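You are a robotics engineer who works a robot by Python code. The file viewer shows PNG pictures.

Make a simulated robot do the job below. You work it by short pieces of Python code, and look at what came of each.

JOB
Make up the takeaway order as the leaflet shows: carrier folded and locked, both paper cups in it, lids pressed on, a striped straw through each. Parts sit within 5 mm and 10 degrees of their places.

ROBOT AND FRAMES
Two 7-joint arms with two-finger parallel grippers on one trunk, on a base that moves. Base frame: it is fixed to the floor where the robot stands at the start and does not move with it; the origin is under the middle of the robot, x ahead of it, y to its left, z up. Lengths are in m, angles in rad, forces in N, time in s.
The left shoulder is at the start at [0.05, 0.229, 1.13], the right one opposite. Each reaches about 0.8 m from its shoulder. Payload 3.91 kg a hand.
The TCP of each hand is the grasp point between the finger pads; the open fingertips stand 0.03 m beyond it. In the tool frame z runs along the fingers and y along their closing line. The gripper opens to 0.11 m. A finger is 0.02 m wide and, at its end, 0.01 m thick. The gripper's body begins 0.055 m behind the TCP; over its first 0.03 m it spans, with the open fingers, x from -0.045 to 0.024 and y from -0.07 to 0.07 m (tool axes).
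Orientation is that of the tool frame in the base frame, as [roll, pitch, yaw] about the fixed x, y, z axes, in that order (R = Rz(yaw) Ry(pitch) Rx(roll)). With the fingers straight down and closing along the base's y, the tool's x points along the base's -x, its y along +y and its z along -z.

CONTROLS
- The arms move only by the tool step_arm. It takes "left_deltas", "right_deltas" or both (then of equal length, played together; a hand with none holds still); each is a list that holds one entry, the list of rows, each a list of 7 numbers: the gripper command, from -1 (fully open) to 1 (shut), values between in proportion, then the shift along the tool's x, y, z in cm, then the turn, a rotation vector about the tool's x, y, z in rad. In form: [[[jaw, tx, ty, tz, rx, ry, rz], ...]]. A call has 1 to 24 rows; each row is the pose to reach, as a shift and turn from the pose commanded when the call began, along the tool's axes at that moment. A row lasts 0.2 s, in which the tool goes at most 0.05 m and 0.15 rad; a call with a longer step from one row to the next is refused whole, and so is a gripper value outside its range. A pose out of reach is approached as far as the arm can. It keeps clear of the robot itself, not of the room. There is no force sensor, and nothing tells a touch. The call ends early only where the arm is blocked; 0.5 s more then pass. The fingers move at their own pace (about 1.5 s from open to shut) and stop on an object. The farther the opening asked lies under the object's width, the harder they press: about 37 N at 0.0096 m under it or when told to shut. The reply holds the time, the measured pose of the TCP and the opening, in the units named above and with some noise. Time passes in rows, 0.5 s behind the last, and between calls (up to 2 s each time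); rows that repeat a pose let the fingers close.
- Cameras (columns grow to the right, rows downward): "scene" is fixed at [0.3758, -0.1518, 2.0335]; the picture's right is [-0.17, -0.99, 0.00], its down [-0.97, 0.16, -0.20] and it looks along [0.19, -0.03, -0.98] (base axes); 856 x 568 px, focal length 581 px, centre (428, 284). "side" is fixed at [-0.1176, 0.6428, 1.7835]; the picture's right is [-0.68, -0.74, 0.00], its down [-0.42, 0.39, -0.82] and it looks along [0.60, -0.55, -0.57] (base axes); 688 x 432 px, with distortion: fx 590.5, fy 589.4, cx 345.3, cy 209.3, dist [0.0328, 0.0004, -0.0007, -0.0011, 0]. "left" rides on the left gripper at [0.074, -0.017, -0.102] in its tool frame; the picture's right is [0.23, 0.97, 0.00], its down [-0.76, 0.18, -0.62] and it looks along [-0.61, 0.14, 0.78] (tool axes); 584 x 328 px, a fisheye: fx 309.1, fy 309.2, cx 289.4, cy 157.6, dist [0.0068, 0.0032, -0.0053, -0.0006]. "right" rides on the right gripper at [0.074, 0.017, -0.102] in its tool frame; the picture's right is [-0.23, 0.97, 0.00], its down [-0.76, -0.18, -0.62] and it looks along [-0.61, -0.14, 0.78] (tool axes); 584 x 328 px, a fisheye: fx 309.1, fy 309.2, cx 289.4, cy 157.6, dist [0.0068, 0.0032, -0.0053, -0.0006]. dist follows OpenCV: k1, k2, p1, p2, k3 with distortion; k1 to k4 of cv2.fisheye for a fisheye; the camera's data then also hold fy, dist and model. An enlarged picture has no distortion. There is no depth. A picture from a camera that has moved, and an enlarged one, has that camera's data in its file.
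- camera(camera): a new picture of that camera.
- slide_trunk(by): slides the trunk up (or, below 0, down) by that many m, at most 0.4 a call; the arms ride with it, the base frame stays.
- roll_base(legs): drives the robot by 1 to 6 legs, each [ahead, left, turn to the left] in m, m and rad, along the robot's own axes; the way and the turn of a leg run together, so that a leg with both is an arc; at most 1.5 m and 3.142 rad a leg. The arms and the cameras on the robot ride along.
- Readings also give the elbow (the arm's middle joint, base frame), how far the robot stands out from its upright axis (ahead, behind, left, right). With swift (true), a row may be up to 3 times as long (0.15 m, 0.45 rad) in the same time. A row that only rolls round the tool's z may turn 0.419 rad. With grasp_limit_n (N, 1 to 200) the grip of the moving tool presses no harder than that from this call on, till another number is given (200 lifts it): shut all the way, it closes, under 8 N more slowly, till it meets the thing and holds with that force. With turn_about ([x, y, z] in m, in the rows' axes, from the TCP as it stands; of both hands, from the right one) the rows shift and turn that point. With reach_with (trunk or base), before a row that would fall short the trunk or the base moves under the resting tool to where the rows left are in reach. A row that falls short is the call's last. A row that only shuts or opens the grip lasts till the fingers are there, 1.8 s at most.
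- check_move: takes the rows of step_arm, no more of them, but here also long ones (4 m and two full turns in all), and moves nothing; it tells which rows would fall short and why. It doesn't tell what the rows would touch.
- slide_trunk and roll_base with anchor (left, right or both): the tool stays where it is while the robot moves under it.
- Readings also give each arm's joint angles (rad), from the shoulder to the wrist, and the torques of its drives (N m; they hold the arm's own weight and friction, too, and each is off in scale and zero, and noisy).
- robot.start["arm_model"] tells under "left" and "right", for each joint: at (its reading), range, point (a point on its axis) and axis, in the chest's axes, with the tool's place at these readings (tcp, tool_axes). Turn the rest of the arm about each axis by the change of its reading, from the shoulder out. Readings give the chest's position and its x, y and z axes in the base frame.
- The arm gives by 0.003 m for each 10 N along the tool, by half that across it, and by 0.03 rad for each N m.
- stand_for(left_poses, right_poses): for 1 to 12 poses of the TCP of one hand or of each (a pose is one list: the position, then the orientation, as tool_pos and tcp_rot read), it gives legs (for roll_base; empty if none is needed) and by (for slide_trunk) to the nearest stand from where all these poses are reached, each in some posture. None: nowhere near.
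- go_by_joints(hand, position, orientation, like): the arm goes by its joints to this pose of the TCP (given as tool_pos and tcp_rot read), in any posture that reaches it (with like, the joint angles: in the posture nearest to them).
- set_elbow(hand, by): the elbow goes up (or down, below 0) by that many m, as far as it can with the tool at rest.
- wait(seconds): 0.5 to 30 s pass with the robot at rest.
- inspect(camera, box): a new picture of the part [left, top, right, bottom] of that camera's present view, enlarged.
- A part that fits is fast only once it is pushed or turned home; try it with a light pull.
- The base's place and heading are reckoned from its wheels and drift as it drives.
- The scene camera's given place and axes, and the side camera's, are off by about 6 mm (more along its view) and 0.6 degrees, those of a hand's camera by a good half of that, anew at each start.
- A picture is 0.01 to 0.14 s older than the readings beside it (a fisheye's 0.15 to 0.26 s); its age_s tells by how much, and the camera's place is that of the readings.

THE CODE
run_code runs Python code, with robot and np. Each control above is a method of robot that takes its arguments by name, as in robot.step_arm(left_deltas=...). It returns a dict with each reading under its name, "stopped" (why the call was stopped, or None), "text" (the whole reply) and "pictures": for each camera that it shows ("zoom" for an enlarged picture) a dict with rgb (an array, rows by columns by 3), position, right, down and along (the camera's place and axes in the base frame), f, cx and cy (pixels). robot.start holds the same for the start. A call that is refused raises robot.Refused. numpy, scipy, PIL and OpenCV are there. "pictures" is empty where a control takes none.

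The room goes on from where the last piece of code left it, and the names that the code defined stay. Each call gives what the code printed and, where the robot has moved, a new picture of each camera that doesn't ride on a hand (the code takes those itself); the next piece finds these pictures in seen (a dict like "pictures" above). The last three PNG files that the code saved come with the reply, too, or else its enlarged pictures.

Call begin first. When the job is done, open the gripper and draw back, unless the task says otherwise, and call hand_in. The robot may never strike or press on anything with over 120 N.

Request:
begin()

```text
The code runs in /workdir/runs/start0.
t: 0.0
left_tool_pos: [0.4043, 0.0999, 1.1854]
left_tcp_rot: [3.141, 0.001, -3.138]
left_gripper_width: 0.11
left_joint angles: [1.993, 0.483, -1.323, 1.62, -1.143, 1.97, -1.869]
left_joint torques: [10.95, -0.43, 3.26, -2.59, -0.03, 0.0, -0.06]
left_elbow: [0.3095, 0.3531, 1.251]
right_tool_pos: [0.3516, -0.2218, 1.1357]
right_tcp_rot: [3.141, -0.001, 3.14]
right_gripper_width: 0.1101
right_joint angles: [1.843, 0.93, -1.204, 2.012, -1.14, 2.011, -1.932]
right_joint torques: [9.79, -0.85, 5.28, -2.52, 0.03, 0.07, -0.03]
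right_elbow: [0.2416, -0.4672, 1.1933]
trunk travel left (down, up): [-0.35, 0.153]
robot x, y, heading: [0.0037, -0.0021, -0.0]
stands out: [0.449, 0.295, 0.422, 0.534]
chest position: [0.0002, 0.001, 1.1303]
chest axes: [[1.0, 0.0, 0.0], [0.0, 1.0, 0.0], [0.0, 0.0, 1.0]]
at 0 s; pictures: scene, side
```

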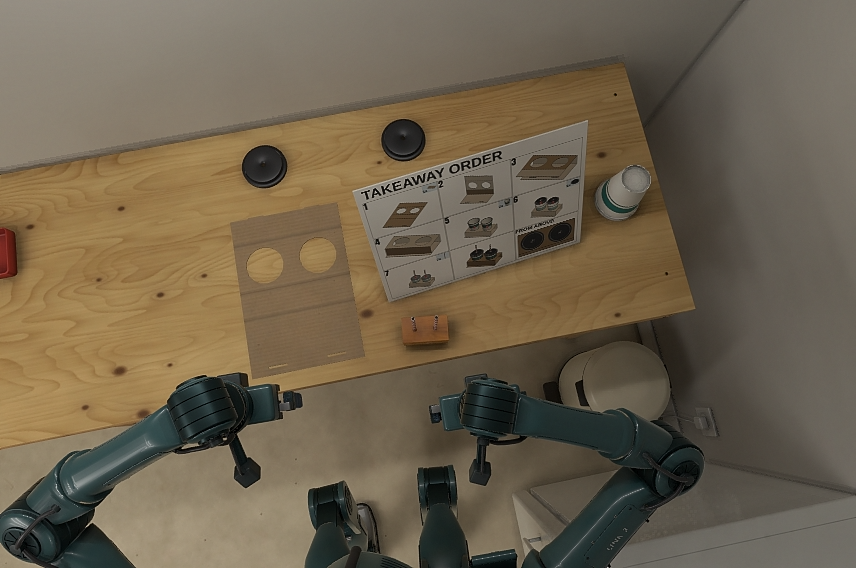

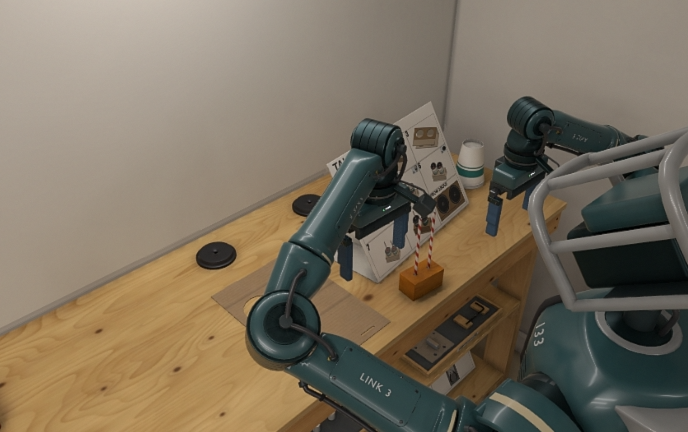

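```python
from PIL import Image
import cv2, json
def save(p,name):
    Image.fromarray(np.asarray(p['rgb']).astype(np.uint8)).save(name)
r=robot.inspect(camera='scene',box=[345,110,605,310]); save(r['pictures']['zoom'],'a.png'); print(r['pictures']['zoom']['rgb'].shape)
r=robot.inspect(camera='scene',box=[200,190,400,390]); save(r['pictures']['zoom'],'b.png')
r=robot.inspect(camera='side',box=[320,90,520,310]); save(r['pictures']['zoom'],'c.png')
print({k:v for k,v in robot.start.items() if k not in('pictures',)})
print({k:v for k,v in r['pictures']['zoom'].items() if k!='rgb'})
```

```text
(568, 856, 3)
{'stopped': None, 'text': 't: 0.0\nleft_tool_pos: [0.4043, 0.0999, 1.1854]\nleft_tcp_rot: [3.141, 0.001, -3.138]\nleft_gripper_width: 0.11\nleft_joint angles: [1.993, 0.483, -1.323, 1.62, -1.143, 1.97, -1.869]\nleft_joint torques: [10.95, -0.43, 3.26, -2.59, -0.03, 0.0, -0.06]\nleft_elbow: [0.3095, 0.3531, 1.251]\nright_tool_pos: [0.3516, -0.2218, 1.1357]\nright_tcp_rot: [3.141, -0.001, 3.14]\nright_gripper_width: 0.1101\nright_joint angles: [1.843, 0.93, -1.204, 2.012, -1.14, 2.011, -1.932]\nright_joint torques: [9.79, -0.85, 5.28, -2.52, 0.03, 0.07, -0.03]\nright_elbow: [0.2416, -0.4672, 1.1933]\ntrunk travel left (down, up): [-0.35, 0.153]\nrobot x, y, heading: [0.0037, -0.0021, -0.0]\nstands out: [0.449, 0.295, 0.422, 0.534]\nchest position: [0.0002, 0.001, 1.1303]\nchest axes: [[1.0, 0.0, 0.0], [0.0, 1.0, 0.0], [0.0, 0.0, 1.0]]', 't': 0.0, 'left_tool_pos': [0.4043, 0.0999, 1.1854], 'left_tcp_rot': [3.141, 0.001, -3.138], 'left_gripper_width': 0.11, 'left_joint angles': [1.993, 0.483, -1.323, 1.62, -1.143, 1.97, -1.869], 'left_joint torques': [10.95, -0.43, 3.26, -2.59, -0.03, 0.0, -0.06], 'left_elbow': [0.3095, 0.3531, 1.251], 'right_tool_pos': [0.3516, -0.2218, 1.1357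], 'right_tcp_rot': [3.141, -0.001, 3.14], 'right_gripper_width': 0.1101, 'right_joint angles': [1.843, 0.93, -1.204, 2.012, -1.14, 2.011, -1.932], 'right_joint torques': [9.79, -0.85, 5.28, -2.52, 0.03, 0.07, -0.03], 'right_elbow': [0.2416, -0.4672, 1.1933], 'trunk travel left (down, up)': [-0.35, 0.153], 'robot x, y, heading': [0.0037, -0.0021, -0.0], 'stands out': [0.449, 0.295, 0.422, 0.534], 'chest position': [0.0002, 0.001, 1.1303], 'chest axes': [[1.0, 0.0, 0.0], [0.0, 1.0, 0.0], [0.0, 0.0, 1.0]], 'arm_model': {'left': {'at': [1.99317, 0.48328, -1.32348, 1.61914, -1.14267, 1.97065, -1.86855], 'range': [[-1.15192, 2.96706], [-0.40143, 2.56563], [-2.56563, 2.56563], [0.03491, 2.51327], [-2.86234, 2.86234], [-2.00713, 2.00713], [-3.00197, 3.00197]], 'point': [[0.05, 0.1646, 0.0], [0.05, 0.229, 0.0], [0.1251, 0.2722, 0.0338], [0.3066, 0.3559, 0.1207], [0.3491, 0.2798, 0.1658], [0.4044, 0.1003, 0.2453], [0.4044, 0.1003, 0.1903]], 'axis': [[0.0, -1.0, 0.0], [-0.4099, 0.0, 0.9121], [-0.8077, -0.4647, -0.363], [0.5012, -0.2168, -0.8377], [-0.2712, 0.88, -0.3899], [0.9557, 0.2945, 0.0], [-0.0002, 0.0006, 1.0]], 'slides': [False, False, False, False, False, False, False], 'tcp': [0.4044, 0.1002, 0.0553], 'tool_axes': [[-1.0, -0.0011, -0.0002], [-0.0011, 1.0, -0.0006], [0.0002, -0.0006, -1.0]]}, 'right': {'at': [1.84324, 0.93096, -1.20445, 2.01219, -1.13918, 2.00992, -1.93156], 'range': [[-1.15192, 2.96706], [-0.40143, 2.56563], [-2.56563, 2.56563], [0.03491, 2.51327], [-2.86234, 2.86234], [-2.00713, 2.00713], [-3.00197, 3.00197]], 'point': [[0.05, -0.1646, 0.0], [0.05, -0.229, 0.0], [0.1035, -0.3036, 0.0149], [0.2408, -0.4665, 0.0607], [0.2872, -0.395, 0.1092], [0.3523, -0.2223, 0.196], [0.3523, -0.2222, 0.141]], 'axis': [[0.0, -1.0, 0.0], [0.2691, 0.0, -0.9631], [0.5751, -0.8022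, 0.1607], [-0.528, -0.2139, 0.8219], [0.3194, 0.8467, 0.4256], [-0.9356, 0.353, -0.0001], [0.0003, 0.0003, -1.0]], 'slides': [False, False, False, False, False, False, False], 'tcp': [0.3524, -0.2222, 0.006], 'tool_axes': [[-1.0, 0.0, -0.0003], [0.0, 1.0, 0.0003], [0.0003, 0.0003, -1.0]]}}}
{'position': array([-0.1176,  0.6428,  1.7835]), 'right': array([-0.6767, -0.7363,  0.    ]), 'down': array([-0.4233,  0.389 , -0.8182]), 'along': array([ 0.6024, -0.5536, -0.5749]), 'f': 1161.9, 'cx': 197.2, 'cy': 234.6, 'age_s': 0.111}
at 0 s; pictures: a.png, b.png, c.png
```

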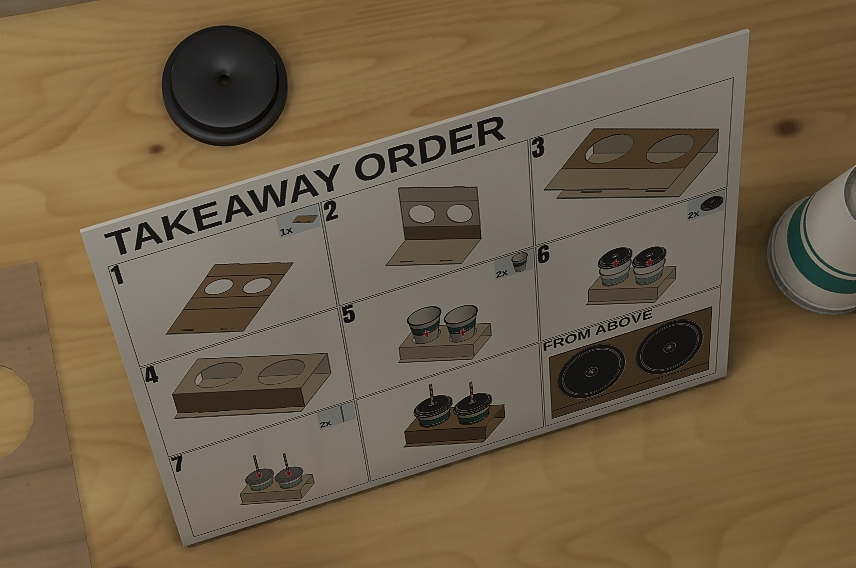

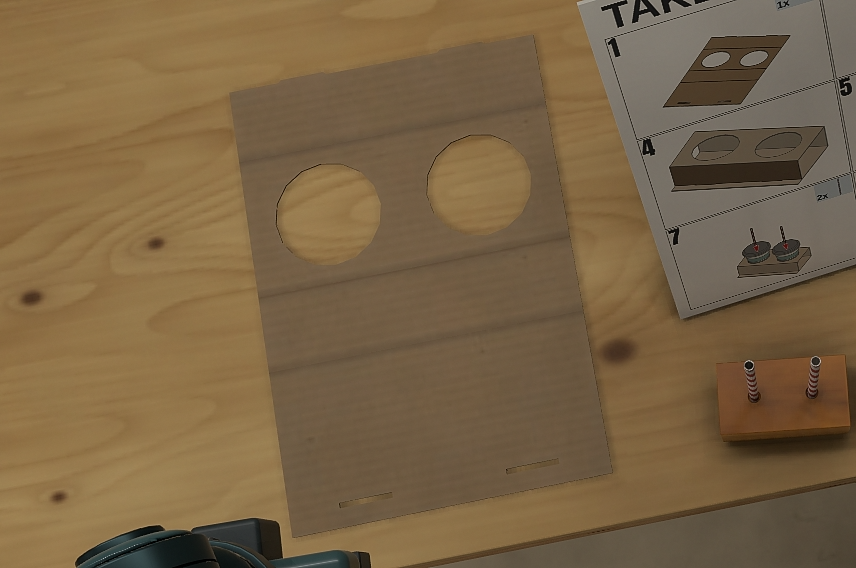

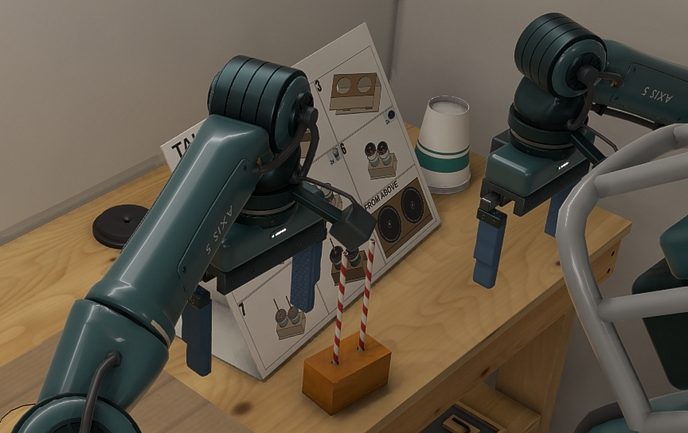

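```python
r=robot.inspect(camera='scene',box=[365,170,465,270]); save(r['pictures']['zoom'],'a.png')
r=robot.inspect(camera='scene',box=[450,135,590,225]); save(r['pictures']['zoom'],'b.png')
r=robot.inspect(camera='scene',box=[450,190,590,285]); save(r['pictures']['zoom'],'c.png')
```

```text
at 0 s; pictures: a.png, b.png, c.png
```

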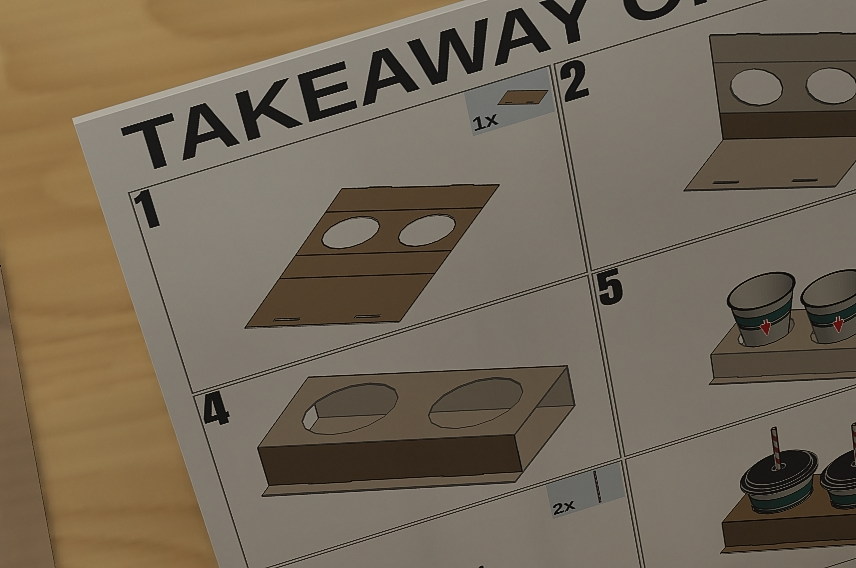

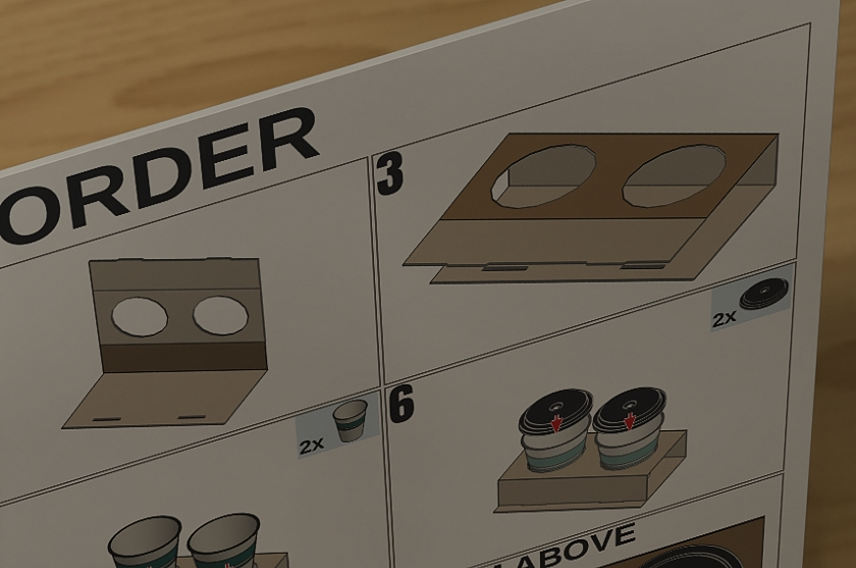

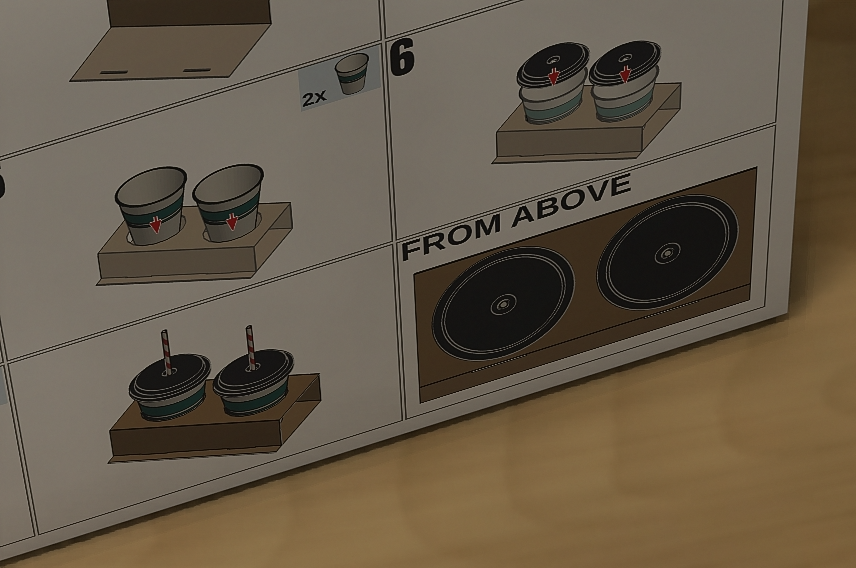

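```python
r=robot.inspect(camera='scene',box=[570,140,690,240]); save(r['pictures']['zoom'],'a.png')
r=robot.inspect(camera='side',box=[435,125,515,200]); save(r['pictures']['zoom'],'b.png')
r=robot.inspect(camera='side',box=[170,170,350,330]); save(r['pictures']['zoom'],'c.png')
```

```text
at 0 s; pictures: a.png, b.png, c.png
```

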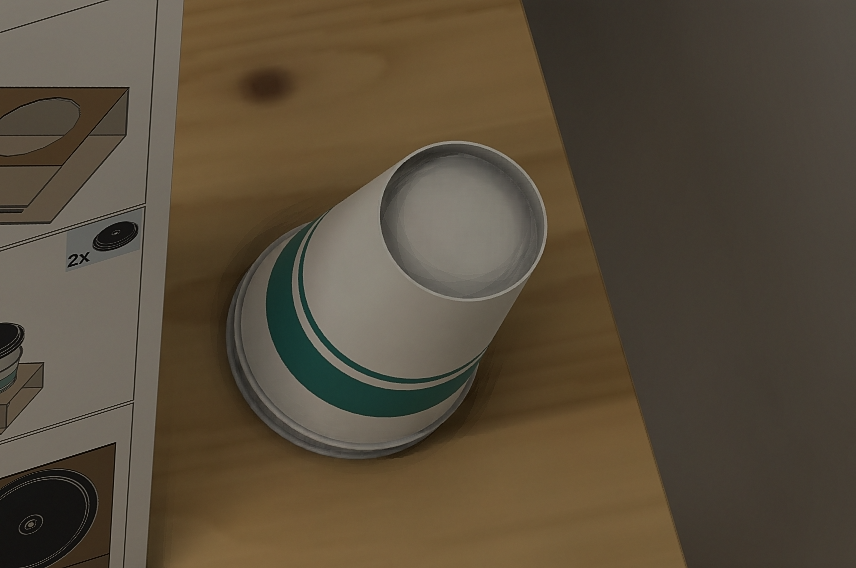

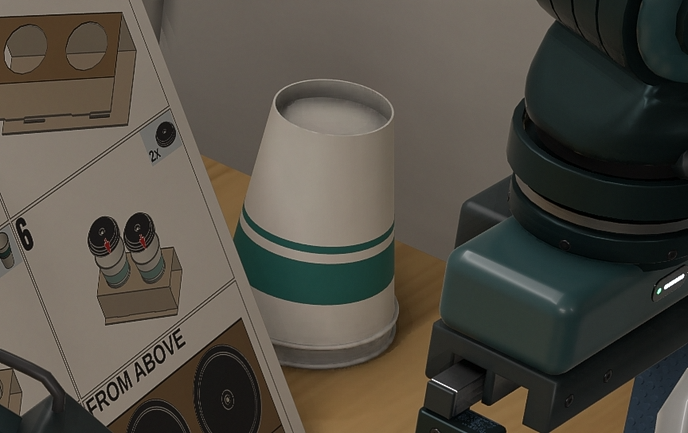

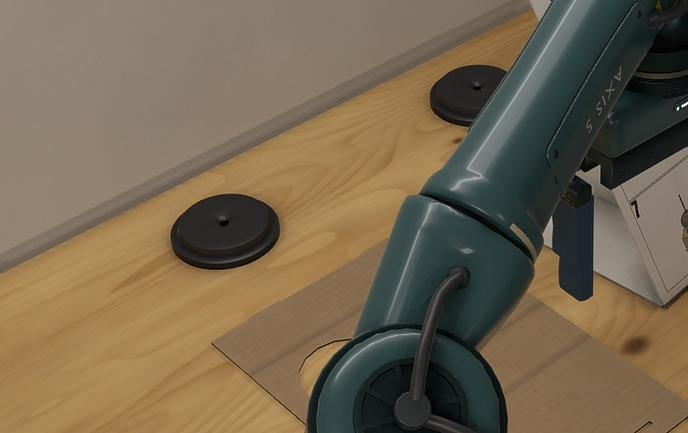

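```python
rl=robot.camera(camera='left'); save(rl['pictures']['left'],'a.png')
rr=robot.camera(camera='right'); save(rr['pictures']['right'],'b.png')
print({k:v for k,v in rl['pictures']['left'].items() if k!='rgb'})
print({k:v for k,v in robot.start['pictures']['side'].items() if k!='rgb'})
print({k:v for k,v in robot.start['pictures']['scene'].items() if k!='rgb'})
```

```text
{'position': array([0.3311, 0.0834, 1.2865]), 'right': array([-2.280e-01,  9.737e-01, -7.000e-04]), 'down': array([0.7612, 0.1787, 0.6233]), 'along': array([ 0.6071,  0.1416, -0.782 ]), 'f': 309.1, 'cx': 289.4, 'cy': 157.6, 'fy': 309.2, 'dist': array([ 0.0068,  0.0032, -0.0053, -0.0006]), 'model': 'fisheye', 'age_s': 0.229}
{'position': array([-0.1176,  0.6428,  1.7835]), 'right': array([-0.6767, -0.7363,  0.    ]), 'down': array([-0.4233,  0.389 , -0.8182]), 'along': array([ 0.6024, -0.5536, -0.5749]), 'f': 590.5, 'cx': 345.3, 'cy': 209.3, 'fy': 589.4, 'dist': array([ 0.0328,  0.0004, -0.0007, -0.0011,  0.    ]), 'model': 'radial', 'age_s': 0.111}
{'position': array([ 0.3758, -0.1518,  2.0335]), 'right': array([-0.1652, -0.9863,  0.    ]), 'down': array([-0.967 ,  0.1619, -0.1965]), 'along': array([ 0.1938, -0.0324, -0.9805]), 'f': 581.0, 'cx': 428.0, 'cy': 284.0, 'age_s': 0.111}
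at 0 s; pictures: a.png, b.png
```

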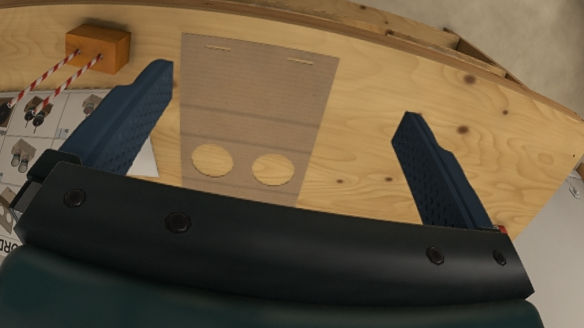

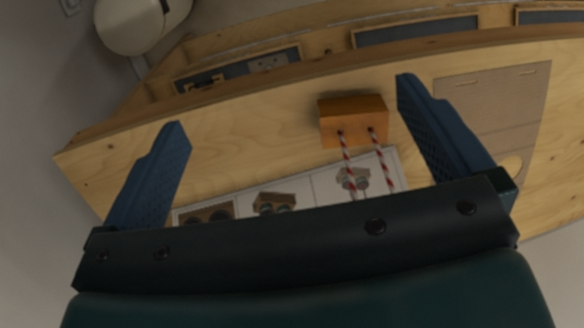

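```python
from scipy.spatial.transform import Rotation as Rot
np.set_printoptions(precision=4,suppress=True,linewidth=150)
def ray(p,u,v):
    f=p['f']; fy=p.get('fy',f); m=p.get('model')
    x=(u-p['cx'])/f; y=(v-p['cy'])/fy
    if m=='fisheye':
        K=np.array([[f,0,p['cx']],[0,fy,p['cy']],[0,0,1.]])
        thd=np.hypot(x,y); k=p['dist']; th=thd
        for _ in range(10):
            th=thd/(1+k[0]*th**2+k[1]*th**4+k[2]*th**6+k[3]*th**8)
        s=np.sin(th)/max(thd,1e-9)
        d=x*s*np.array(p['right'])+y*s*np.array(p['down'])+np.cos(th)*np.array(p['along'])
    else:
        if m=='radial':
            K=np.array([[f,0,p['cx']],[0,fy,p['cy']],[0,0,1.]])
            x,y=cv2.undistortPoints(np.array([[[u,v]]],float),K,np.array(p['dist']))[0,0]
        d=x*np.array(p['right'])+y*np.array(p['down'])+np.array(p['along'])
    return np.array(p['position'],float),d/np.linalg.norm(d)
def proj(p,X):
    d=np.array(X,float)-p['position']
    x,y,z=d@p['right'],d@p['down'],d@p['along']
    f=p['f']; fy=p.get('fy',f); m=p.get('model')
    if m=='fisheye':
        r=np.hypot(x,y); th=np.arctan2(r,z); k=p['dist']
        thd=th*(1+k[0]*th**2+k[1]*th**4+k[2]*th**6+k[3]*th**8)
        return np.array([p['cx']+f*thd*x/max(r,1e-9),p['cy']+fy*thd*y/max(r,1e-9)])
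    x/=z;y/=z
    if m=='radial':
        k1,k2,p1,p2,k3=p['dist']; r2=x*x+y*y; s=1+k1*r2+k2*r2*r2+k3*r2**3
        x,y=x*s+2*p1*x*y+p2*(r2+2*x*x), y*s+p1*(r2+2*y*y)+2*p2*x*y
    return np.array([p['cx']+f*x,p['cy']+fy*y])
def onz(p,u,v,z):
    o,d=ray(p,u,v); return o+d*(z-o[2])/d[2]
def tri(*obs):
    A=np.zeros((3,3));b=np.zeros(3);R=[]
    for p,u,v in obs:
        o,d=ray(p,u,v); M=np.eye(3)-np.outer(d,d); A+=M;b+=M@o;R.append((o,M))
    X=np.linalg.solve(A,b)
    return X,np.array([np.linalg.norm(M@(X-o)) for o,M in R])
S0=robot.start['pictures']['scene']; D0=robot.start['pictures']['side']
L0=rl['pictures']['left']; R0=rr['pictures']['right']
def zoom(cam,box,name=None):
    p=robot.inspect(camera=cam,box=[int(b) for b in box])['pictures']['zoom']
    if name: save(p,name)
    return p
Zs=zoom('scene',[200,190,400,390]); Zd=zoom('side',[170,170,350,330])
print('far-left corner',tri((Zs,230,93),(Zd,211,343)))
print('lid1',tri((S0,264.5,164),(Zd,224,222)))
print('lid2',tri((S0,403,137),(Zd,477,87)))
print('near right corner',tri((Zs,612,472),(D0,389,321),(L0,182,32),(R0,432,78)))
print('near left',tri((Zs,293,537),(L0,340,58),(R0,551,60)))
print('knot',tri((Zs,619,351),(Zd,636,345)))
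print('table corner',tri((S0,694,308),(R0,53,155)))
```

```text
far-left corner (array([0.8106, 0.2017, 0.8504]), array([0.0011, 0.0011]))
lid1 (array([0.9257, 0.1132, 0.8626]), array([0.0019, 0.0019]))
lid2 (array([ 0.9342, -0.1905,  0.8671]), array([0.0001, 0.0001]))
near right corner (array([ 0.4818, -0.0416,  0.8514]), array([0.0024, 0.004 , 0.0066, 0.0008]))
near left (array([0.4734, 0.1913, 0.8501]), array([0.0029, 0.005 , 0.0027]))
knot (array([ 0.5685, -0.0579,  0.8514]), array([0.0005, 0.0005]))
table corner (array([ 0.4672, -0.7226,  0.8534]), array([0.0022, 0.0022]))
at 0 s; pictures: 013_zoom.png, 014_zoom.png
```

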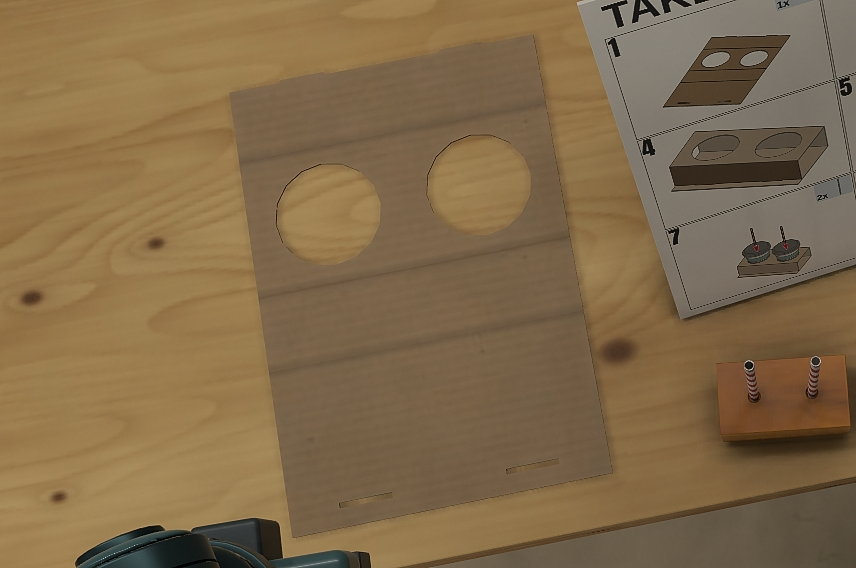

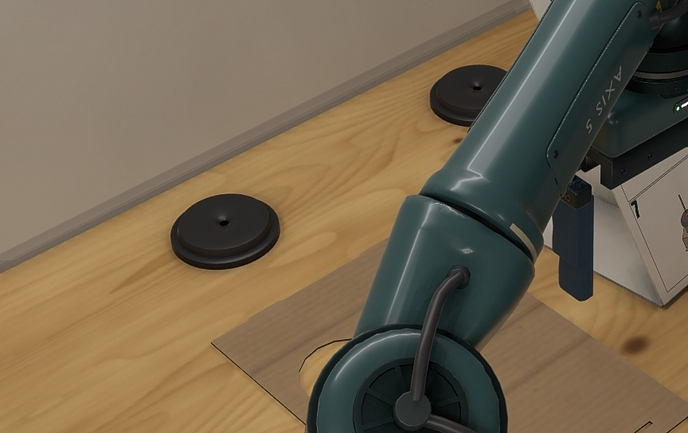

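```python
ZT=0.85
for n,(u,v) in dict(FL=(230,93),FR=(534,35),NL=(293,537),NR=(612,472),f3L=(240,165),f3R=(546,104),f2L=(259,297),f2R=(570,236),f1L=(270,374),f1R=(583,311),
   hL=(328.5,214),hR=(479,184.5),hLl=(276,218),hLr=(381,209),s1a=(339,505),s1b=(392,494),s2a=(506,471),s2b=(559,461)).items():
    print(n,onz(Zs,u,v,ZT))
print('table front',onz(S0,0,449,ZT),onz(S0,694,308,ZT),'back',onz(S0,0,174,ZT),onz(S0,625,63,ZT))
print('leaflet bottom',onz(S0,388,301,ZT),onz(S0,581,243,ZT))
print('leaflet top',tri((S0,353,191),(D0,326,164)),tri((S0,588,121),(D0,430,101)))
Zc=zoom('scene',[570,140,690,240]); Zcd=zoom('side',[435,125,515,200])
print('cup bottom',tri((Zc,463,220),(Zcd,334,106)))
print('cup rim',onz(Zc,352,335,ZT),onz(Zc,226,335,ZT),onz(Zc,352,459,ZT))
Zst=zoom('side',[385,190,465,310],'a.png')
Zf=zoom('scene',[222,195,352,250],'b.png')
Zf2=zoom('scene',[240,325,380,390],'c.png')
```

```text
FL [0.8099 0.2011 0.85  ]
FR [ 0.8174 -0.0291  0.85  ]
NL [0.4757 0.1896 0.85  ]
NR [ 0.4837 -0.0399  0.85  ]
f3L [0.7532 0.1993 0.85  ]
f3R [ 0.7624 -0.0307  0.85  ]
f2L [0.6519 0.1956 0.85  ]
f2R [ 0.6595 -0.0343  0.85  ]
f1L [0.5942 0.1936 0.85  ]
f1R [ 0.6026 -0.0359  0.85  ]
hL [0.7053 0.1388 0.85  ]
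hR [0.7092 0.0266 0.85  ]
hLl [0.7087 0.1772 0.85  ]
hLr [0.7027 0.1002 0.85  ]
s1a [0.4927 0.1549 0.85  ]
s1b [0.4942 0.1168 0.85  ]
s2a [0.4969 0.0346 0.85  ]
s2b [ 0.4977 -0.0037  0.85  ]
table front [0.4225 0.6935 0.85  ] [ 0.4694 -0.7232  0.85  ] back [1.0013 0.6807 0.85  ] [ 1.0365 -0.7116  0.85  ]
leaflet bottom [ 0.5881 -0.1035  0.85  ] [ 0.6434 -0.5235  0.85  ]
leaflet top (array([ 0.734 , -0.0843,  1.1183]), array([0.0017, 0.0017])) (array([ 0.7902, -0.4958,  1.1214]), array([0.0009, 0.0009]))
cup bottom (array([ 0.7209, -0.6157,  0.9787]), array([0.0009, 0.0009]))
cup rim [ 0.7261 -0.6198  0.85  ] [ 0.7339 -0.5729  0.85  ] [ 0.6785 -0.6087  0.85  ]
at 0 s; pictures: a.png, b.png, c.png
```

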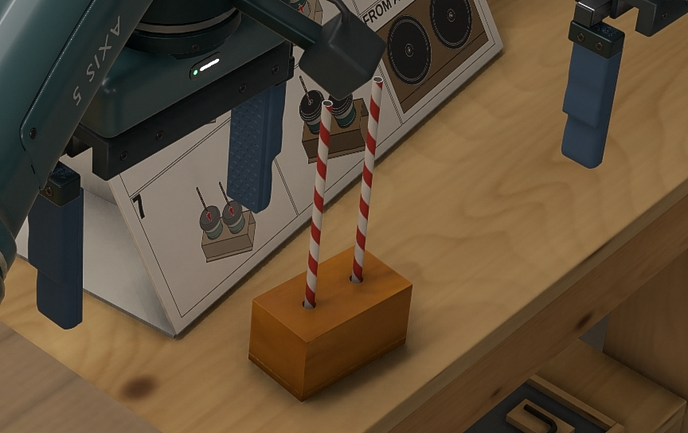

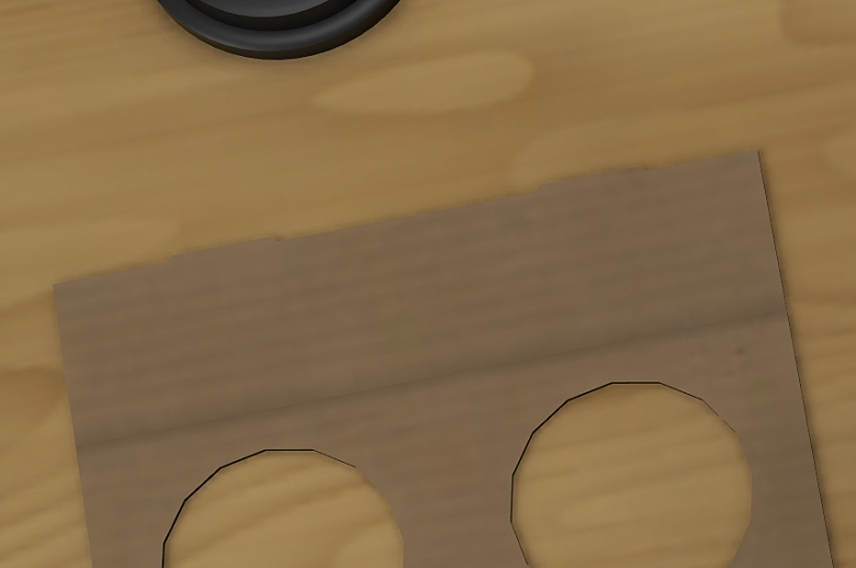

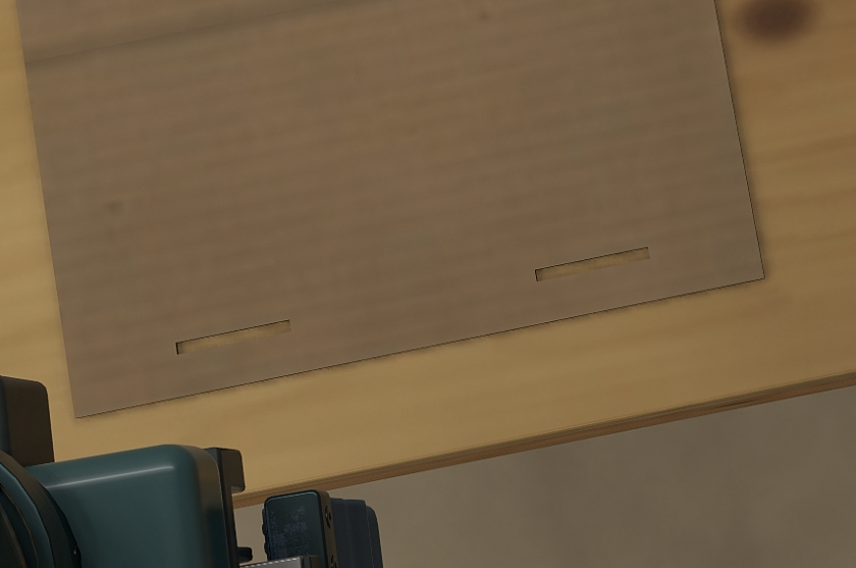

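```python
Zb=zoom('scene',[250,400,560,568],'a.png')
Zb2=zoom('side',[300,250,600,432],'b.png')
for nm,P in [('lid1',[0.926,0.113,0.882]),('lid2',[0.934,-0.19,0.882]),('bridge',[0.707,0.083,0.88])]:
    print(nm,robot.stand_for(left_poses=[P+[np.pi,0,np.pi]])['text'][:400])
print(robot.stand_for(right_poses=[[0.721,-0.616,0.97,np.pi,0,np.pi]]))
print('straw tops',tri((Zs,749,365),(Zst,328,103)),tri((Zs,816,361),(Zst,378,79)))
print('straw holes',tri((Zs,754,398),(Zst,309,304)),tri((Zs,812,394),(Zst,357,279)))
```

```text
lid1 legs: [[0.15, 0.0, 0.0], [0.0, 0.0, -1.047]]
by: 0.0
lid2 legs: [[0.15, -0.075, 0.0], [0.0, 0.0, -1.571]]
by: 0.0
bridge legs: [[0.15, 0.0, 0.0], [0.0, 0.0, -0.262]]
by: 0.0
{'stopped': None, 'text': 'legs: [[0.15, -0.075, 0.0], [0.0, 0.0, 0.524]]\nby: 0.0', 'legs': [[0.15, -0.075, 0.0], [0.0, 0.0, 0.524]], 'by': 0.0, 'pictures': {}}
straw tops (array([ 0.5134, -0.1498,  1.0567]), array([0.001, 0.001])) (array([ 0.5092, -0.1895,  1.0568]), array([0.0009, 0.0009]))
straw holes (array([ 0.5125, -0.1488,  0.903 ]), array([0.0004, 0.0004])) (array([ 0.5083, -0.1888,  0.9028]), array([0.0008, 0.0008]))
at 0 s; pictures: scene, side, a.png, b.png
```

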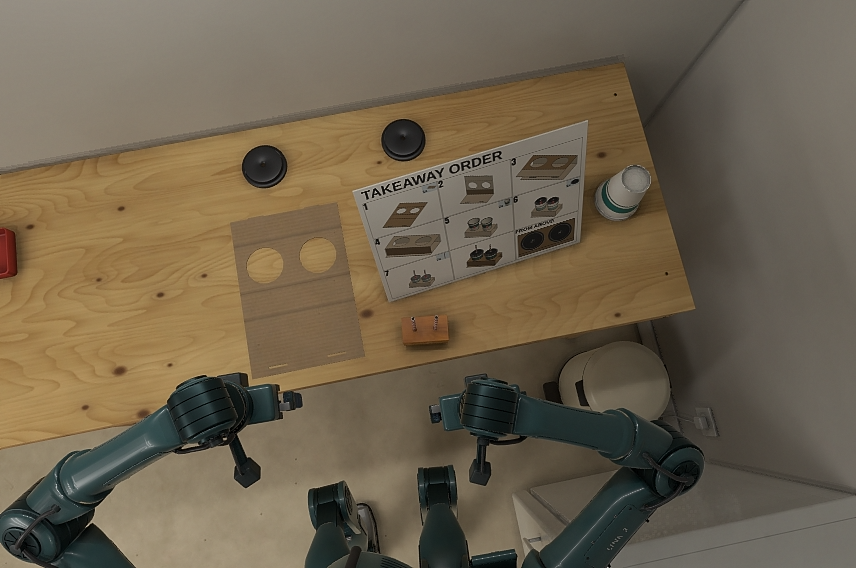

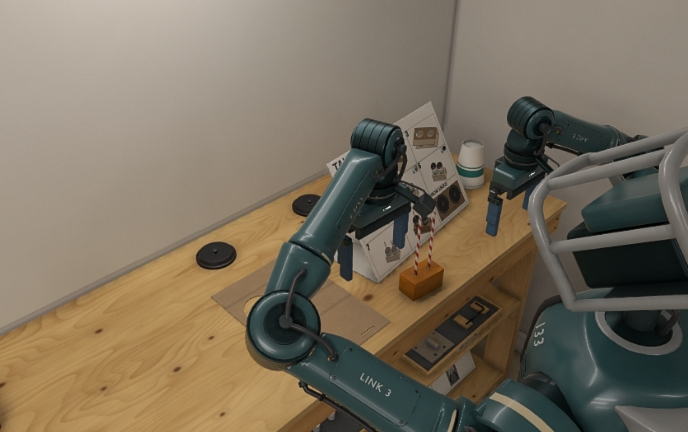

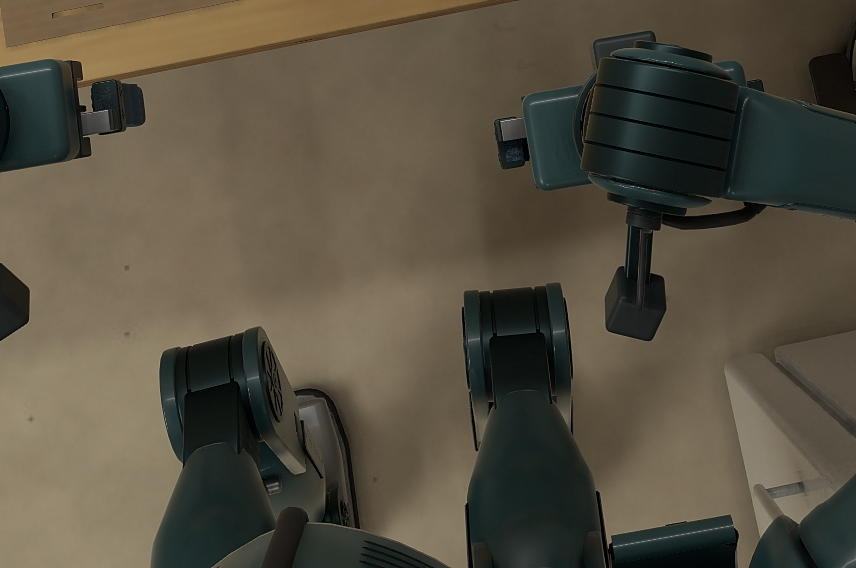

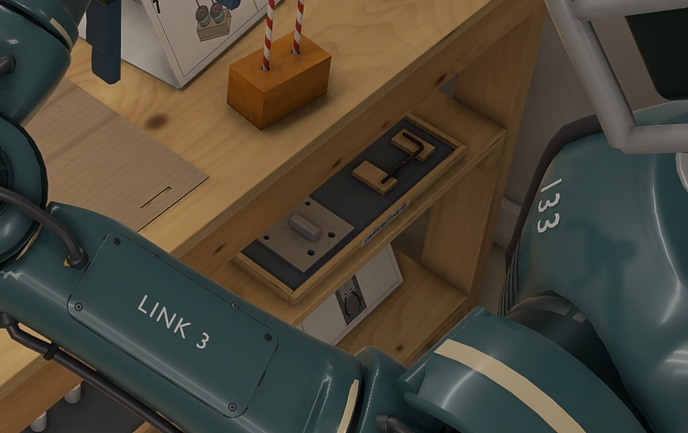

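```python
from scipy.spatial.transform import Slerp
from scipy.optimize import least_squares
def Rm(rpy): return Rot.from_euler('xyz',rpy).as_matrix()
def rpy(R): return Rot.from_matrix(R).as_euler('xyz').tolist()
def rv(v): return Rot.from_rotvec(v).as_matrix()
def Rx(a): return rv([a,0,0])
def Ry(a): return rv([0,a,0])
def Rz(a): return rv([0,0,a])
deg=np.pi/180
DOWN=np.diag([-1.,1,-1])
def frame(z,x):
    z=np.array(z,float);z/=np.linalg.norm(z);x=np.array(x,float);x-=z*(x@z);x/=np.linalg.norm(x)
    return np.column_stack([x,np.cross(z,x),z])
ST={'r':robot.start}
def meas(h,r=None):
    r=r or ST['r']; return np.array(r[h+'_tool_pos']),Rm(r[h+'_tcp_rot'])
CMD={h:meas(h) for h in('left','right')}
JAW={'left':-1.,'right':-1.}
def jw(w): return float(np.clip(1-2*w/0.11,-1,1))
def sync(*hs):
    for h in hs or ('left','right'): CMD[h]=meas(h)
def status(hs=('left','right')):
    r=ST['r']
    for h in hs:
        p,R=meas(h); cp,cR=CMD[h]
        print(h,'p',p,'err mm',np.round((p-cp)*1000,1),'rot err',np.round(Rot.from_matrix(R@cR.T).as_rotvec(),3),'w',r[h+'_gripper_width'],'q',r[h+'_joint angles'],'tq',r[h+'_joint torques'])
def rows_for(h,poses):
    p0,R0_=CMD[h]; out=[]
    for p,R,j in poses:
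        out.append([float(j)]+(R0_.T@(np.array(p)-p0)*100).tolist()+Rot.from_matrix(R0_.T@R).as_rotvec().tolist())
    return out
def play(seqs,**kw):
    n=max(len(s) for s in seqs.values())
    for h in seqs: seqs[h]=list(seqs[h])+[seqs[h][-1]]*(n-len(seqs[h]))
    i=0
    while i<n:
        k=min(24,n-i)
        # keep each call's total turn under 2.8 rad
        for h in seqs:
            for m in range(k):
                if Rot.from_matrix(CMD[h][1].T@seqs[h][i+m][1]).magnitude()>2.8: k=min(k,m);break
        args={h+'_deltas':[rows_for(h,seqs[h][i:i+k])] for h in seqs}
        r=robot.step_arm(**args,**kw); ST['r']=r
        for h in seqs:
            p,R,j=seqs[h][i+k-1]; CMD[h]=(np.array(p,float),R); JAW[h]=j
        if r['stopped']:
            print('STOPPED:',r['stopped']); print(r['text'][:600]); sync(*seqs.keys()); raise RuntimeError('stopped')
        extra=[l for l in r['text'].split('\n') if not any(l.startswith(s) for s in('t:','left_','right_','trunk travel','robot x','stands out','chest'))]
        if extra and any(e.strip() for e in extra): print('NOTE:',extra)
        i+=k
    return r
def interp(a,b,j,v=0.12,w=0.6,n=None):
    (p0,Ra),(p1,Rb)=a,b; p1=np.array(p1,float)
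    rvv=Rot.from_matrix(Ra.T@Rb).as_rotvec()
    if n is None: n=int(max(1,np.ceil(np.linalg.norm(p1-p0)/(v*0.2)),np.ceil(np.linalg.norm(rvv)/(w*0.2))))
    return [(p0+(p1-p0)*k/n,Ra@rv(rvv*k/n),j) for k in range(1,n+1)]
def go(h,p=None,R=None,jaw=None,v=0.12,w=0.6,hold=0,d=None,**kw):
    p0,Ra=CMD[h]
    if p is None: p=p0
    if d is not None: p=np.array(p)+np.array(d)
    s=interp((p0,Ra),(p,Ra if R is None else R),JAW[h] if jaw is None else jaw,v,w)
    return play({h:s+[s[-1]]*hold},**kw)
def grip(h,jaw,hold=1,**kw):
    p,R=CMD[h]; r=play({h:[(p,R,jaw)]*(1+hold)},**kw); return r[h+'_gripper_width']
def check(h,poses):
    r=robot.check_move(**{h+'_deltas':[rows_for(h,[(p,R,JAW[h]) for p,R in poses])]}); return r['text']
def cam(c,name=None):
    r=robot.camera(camera=c); p=r['pictures'][c]
    if name: save(p,name)
    return p
def rest(s=0.5):
    ST['r']=robot.wait(seconds=s); return ST['r']
AM=robot.start['arm_model']
def fk(h,q,pts=False):
    m=AM[h]; R=np.eye(3); t=np.zeros(3); P=[]
    for i in range(7):
        a=np.array(m['axis'][i]);a/=np.linalg.norm(a); c=np.array(m['point'][i]); P.append(R@c+t)
        Ri=rv(a*(q[i]-m['at'][i])); t=t+R@(c-Ri@c); R=R@Ri
    p=R@np.array(m['tcp'])+t; Rt=R@np.array(m['tool_axes']).T
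    return (p,Rt,np.array(P)) if pts else (p,Rt)
def chest():
    r=ST['r']; return np.array(r['chest position']),np.array(r['chest axes']).T
def ik(h,p,R,q0=None,ch=None,reg=0.01,margin=0.03):
    c,Rc=ch or chest(); pl=Rc.T@(np.array(p)-c); Rl=Rc.T@R
    rg=np.array(AM[h]['range']); lo,hi=rg[:,0]+margin,rg[:,1]-margin
    q0=np.clip(np.array(ST['r'][h+'_joint angles'] if q0 is None else q0),lo+1e-4,hi-1e-4)
    def f(q):
        a,b=fk(h,q); return np.r_[(a-pl)*5,Rot.from_matrix(b@Rl.T).as_rotvec(),reg*(q-q0)]
    s=least_squares(f,q0,bounds=(lo,hi),max_nfev=60); e=f(s.x)
    return s.x,np.linalg.norm(e[:3])/5,np.linalg.norm(e[3:6])
print(fk('left',robot.start['left_joint angles']))
pP=np.array([0.566,0.078,0.882])
print(check('left',[(pP+[0,0,0.1],DOWN),(pP,DOWN),(pP+[0,0.12,0],DOWN),(pP+[0,0.12,0],Rz(45*deg)@DOWN),(pP+[0,0.12,0],Rz(90*deg)@DOWN),(np.array([0.525,0.2,0.882]),Rz(90*deg)@DOWN)]))
for P,R in [(pP,DOWN),(pP+[0,0.12,0],Rz(90*deg)@DOWN)]: print(ik('left',P,R))
```

```text
(array([0.4043, 0.0999, 0.0553]), array([[-1.    ,  0.0004,  0.0009],
       [ 0.0004,  1.    , -0.001 ],
       [-0.0009, -0.001 , -1.    ]]))
every row is in reach
(array([ 1.5076,  0.2537, -1.6628,  1.1007, -1.5766,  1.4469, -2.2912]), np.float64(2.5189120004407523e-05), np.float64(5.9818837147570126e-05))
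(array([ 1.4996,  0.545 , -1.643 ,  1.2379, -1.5928,  1.4478, -0.8743]), np.float64(1.2819771963346962e-05), np.float64(0.00015048107713424091))
at 0 s; pictures: scene, side
```

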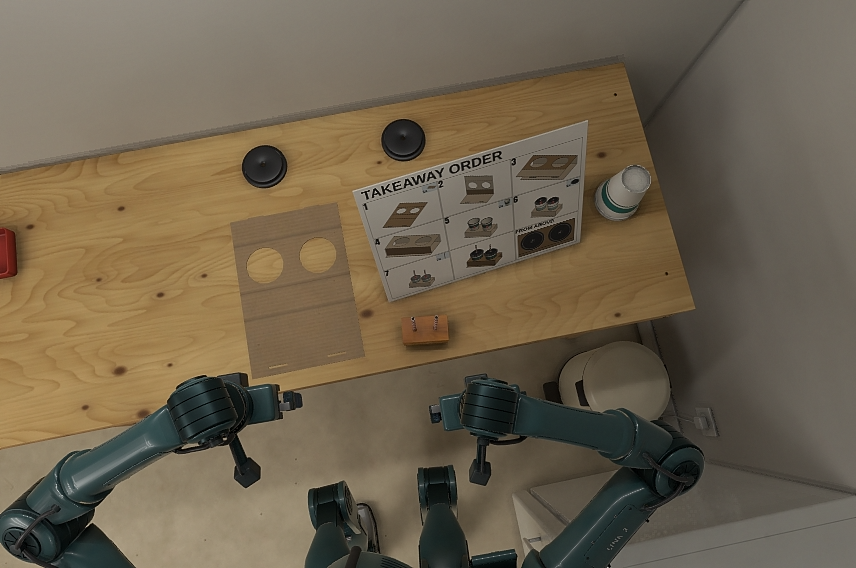

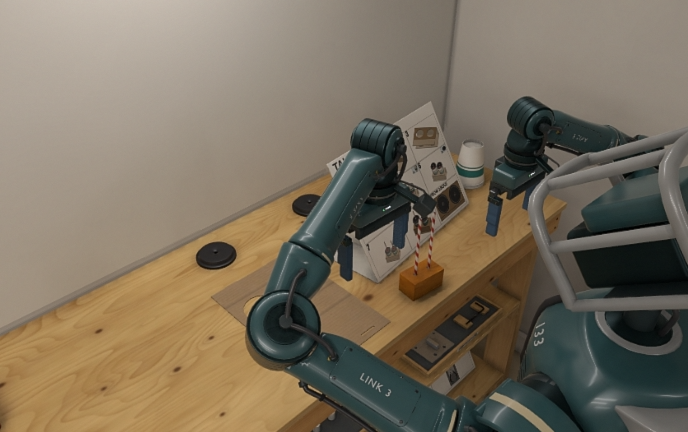

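```python
go('left',[0.56,0.078,0.96],DOWN,hold=2); status(['left'])
L1=cam('left','a.png')
for X in [[0.4757,0.1896,.85],[0.4837,-0.0399,.85],[0.4927,0.1549,.85],[0.4977,-0.0037,.85]]: print(proj(L1,X))
z=zoom('left',[100,0,500,225],'b.png')
```

```text
NOTE: ["left joints allow a turn about the tool's z of: [0.698, -5.411]"]
left p [0.5604 0.0805 0.9565] err mm [ 0.4  2.5 -3.5] rot err [ 0.001 -0.001  0.002] w 0.11 q [1.66, 0.281, -1.667, 1.157, -1.463, 1.541, -2.271] tq [15.24, 0.46, 3.58, -1.1, -0.11, -0.05, 0.01]
[467.738   -6.3748]
[139.2257 -73.7334]
[420.0115  -3.1469]
[186.3266 -51.4957]
at 3 s; pictures: scene, side, a.png, b.png
```

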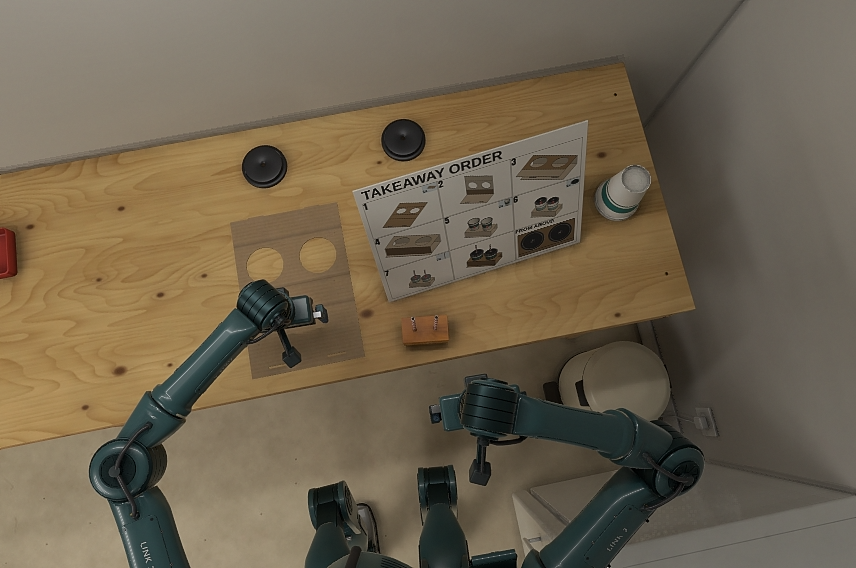

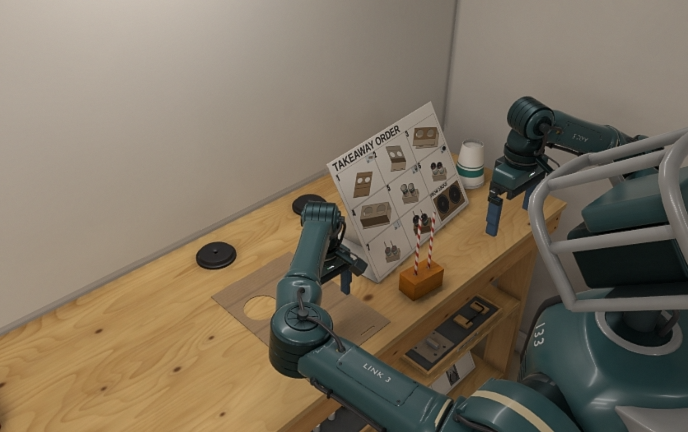

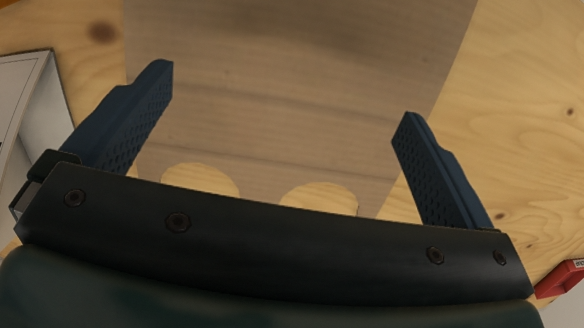

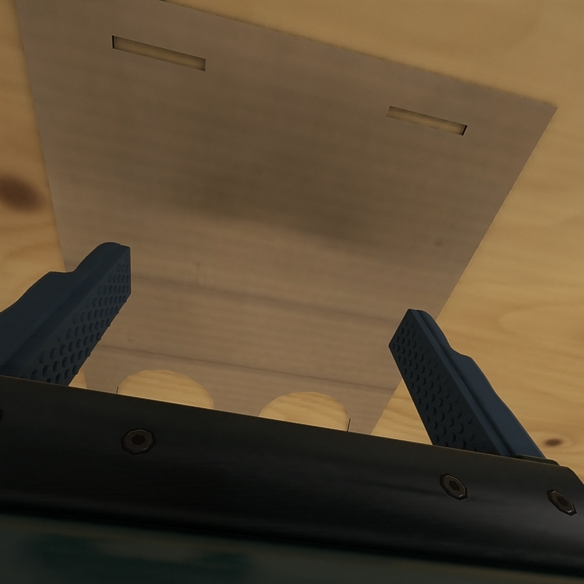

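```python
def play(seqs,**kw):
    n=max(len(s) for s in seqs.values())
    for h in seqs: seqs[h]=list(seqs[h])+[seqs[h][-1]]*(n-len(seqs[h]))
    i=0
    while i<n:
        k=min(24,n-i)
        for h in seqs:
            for m in range(k):
                if Rot.from_matrix(CMD[h][1].T@seqs[h][i+m][1]).magnitude()>2.8: k=min(k,m);break
        args={h+'_deltas':[rows_for(h,seqs[h][i:i+k])] for h in seqs}
        r=robot.step_arm(**args,**kw); ST['r']=r
        for h in seqs:
            p,R,j=seqs[h][i+k-1]; CMD[h]=(np.array(p,float),R); JAW[h]=j
        extra=[l for l in r['text'].split('\n') if l.strip() and 'joints allow a turn' not in l and not any(l.startswith(s) for s in('t:','left_','right_','trunk travel','robot x','stands out','chest'))]
        if extra: print('NOTE:',extra)
        if r['stopped']:
            print('STOPPED:',r['stopped']); sync(*seqs.keys()); raise RuntimeError('stopped')
        i+=k
    return r
print(ST['r']['text'])
for i in range(4):
    rest(0.5); status(['left'])
print(ST['r']['chest position'])
```

```text
t: 3.0
left_tool_pos: [0.5604, 0.0805, 0.9565]
left_tcp_rot: [3.141, 0.001, -3.14]
left_gripper_width: 0.11
left_joint angles: [1.66, 0.281, -1.667, 1.157, -1.463, 1.541, -2.271]
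left_joint torques: [15.24, 0.46, 3.58, -1.1, -0.11, -0.05, 0.01]
left_elbow: [0.3524, 0.2948, 1.1543]
right_tool_pos: [0.3515, -0.2217, 1.1357]
right_tcp_rot: [3.141, -0.001, 3.14]
right_gripper_width: 0.1101
right_joint angles: [1.845, 0.93, -1.204, 2.011, -1.138, 2.011, -1.932]
right_joint torques: [9.34, -0.46, 5.03, -2.1, 0.04, 0.03, -0.03]
right_elbow: [0.2402, -0.4667, 1.189]
left joints allow a turn about the tool's z of: [0.698, -5.411]
trunk travel left (down, up): [-0.35, 0.153]
robot x, y, heading: [0.0037, -0.0021, -0.0]
stands out: [0.609, 0.295, 0.362, 0.534]
chest position: [0.0001, 0.001, 1.1299]
chest axes: [[1.0, 0.0, 0.0], [0.0, 1.0, 0.0], [0.0, 0.0, 1.0]]
left p [0.5605 0.0806 0.9568] err mm [ 0.5  2.6 -3.2] rot err [ 0.001 -0.001  0.004] w 0.11 q [1.662, 0.281, -1.667, 1.159, -1.463, 1.541, -2.271] tq [15.31, 0.2, 3.74, -1.23, 0.01, 0.0, -0.02]
left p [0.5605 0.0806 0.957 ] err mm [ 0.5  2.6 -3. ] rot err [ 0.001 -0.001  0.004] w 0.11 q [1.662, 0.281, -1.667, 1.159, -1.463, 1.541, -2.271] tq [14.87, -0.07, 3.77, -1.29, -0.01, 0.0, -0.07]
left p [0.5605 0.0806 0.9569] err mm [ 0.5  2.6 -3.1] rot err [ 0.001 -0.001  0.004] w 0.11 q [1.662, 0.281, -1.667, 1.159, -1.463, 1.541, -2.271] tq [14.6, -0.13, 3.55, -1.45, -0.03, 0.01, -0.07]
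left p [0.5604 0.0806 0.9569] err mm [ 0.4  2.6 -3.1] rot err [ 0.001 -0.001  0.004] w 0.11 q [1.662, 0.281, -1.667, 1.159, -1.463, 1.541, -2.271] tq [14.89, -0.13, 3.52, -1.26, -0.03, -0.01, -0.06]
[0.0002, 0.001, 1.1299]
at 5 s; pictures: scene, side
```

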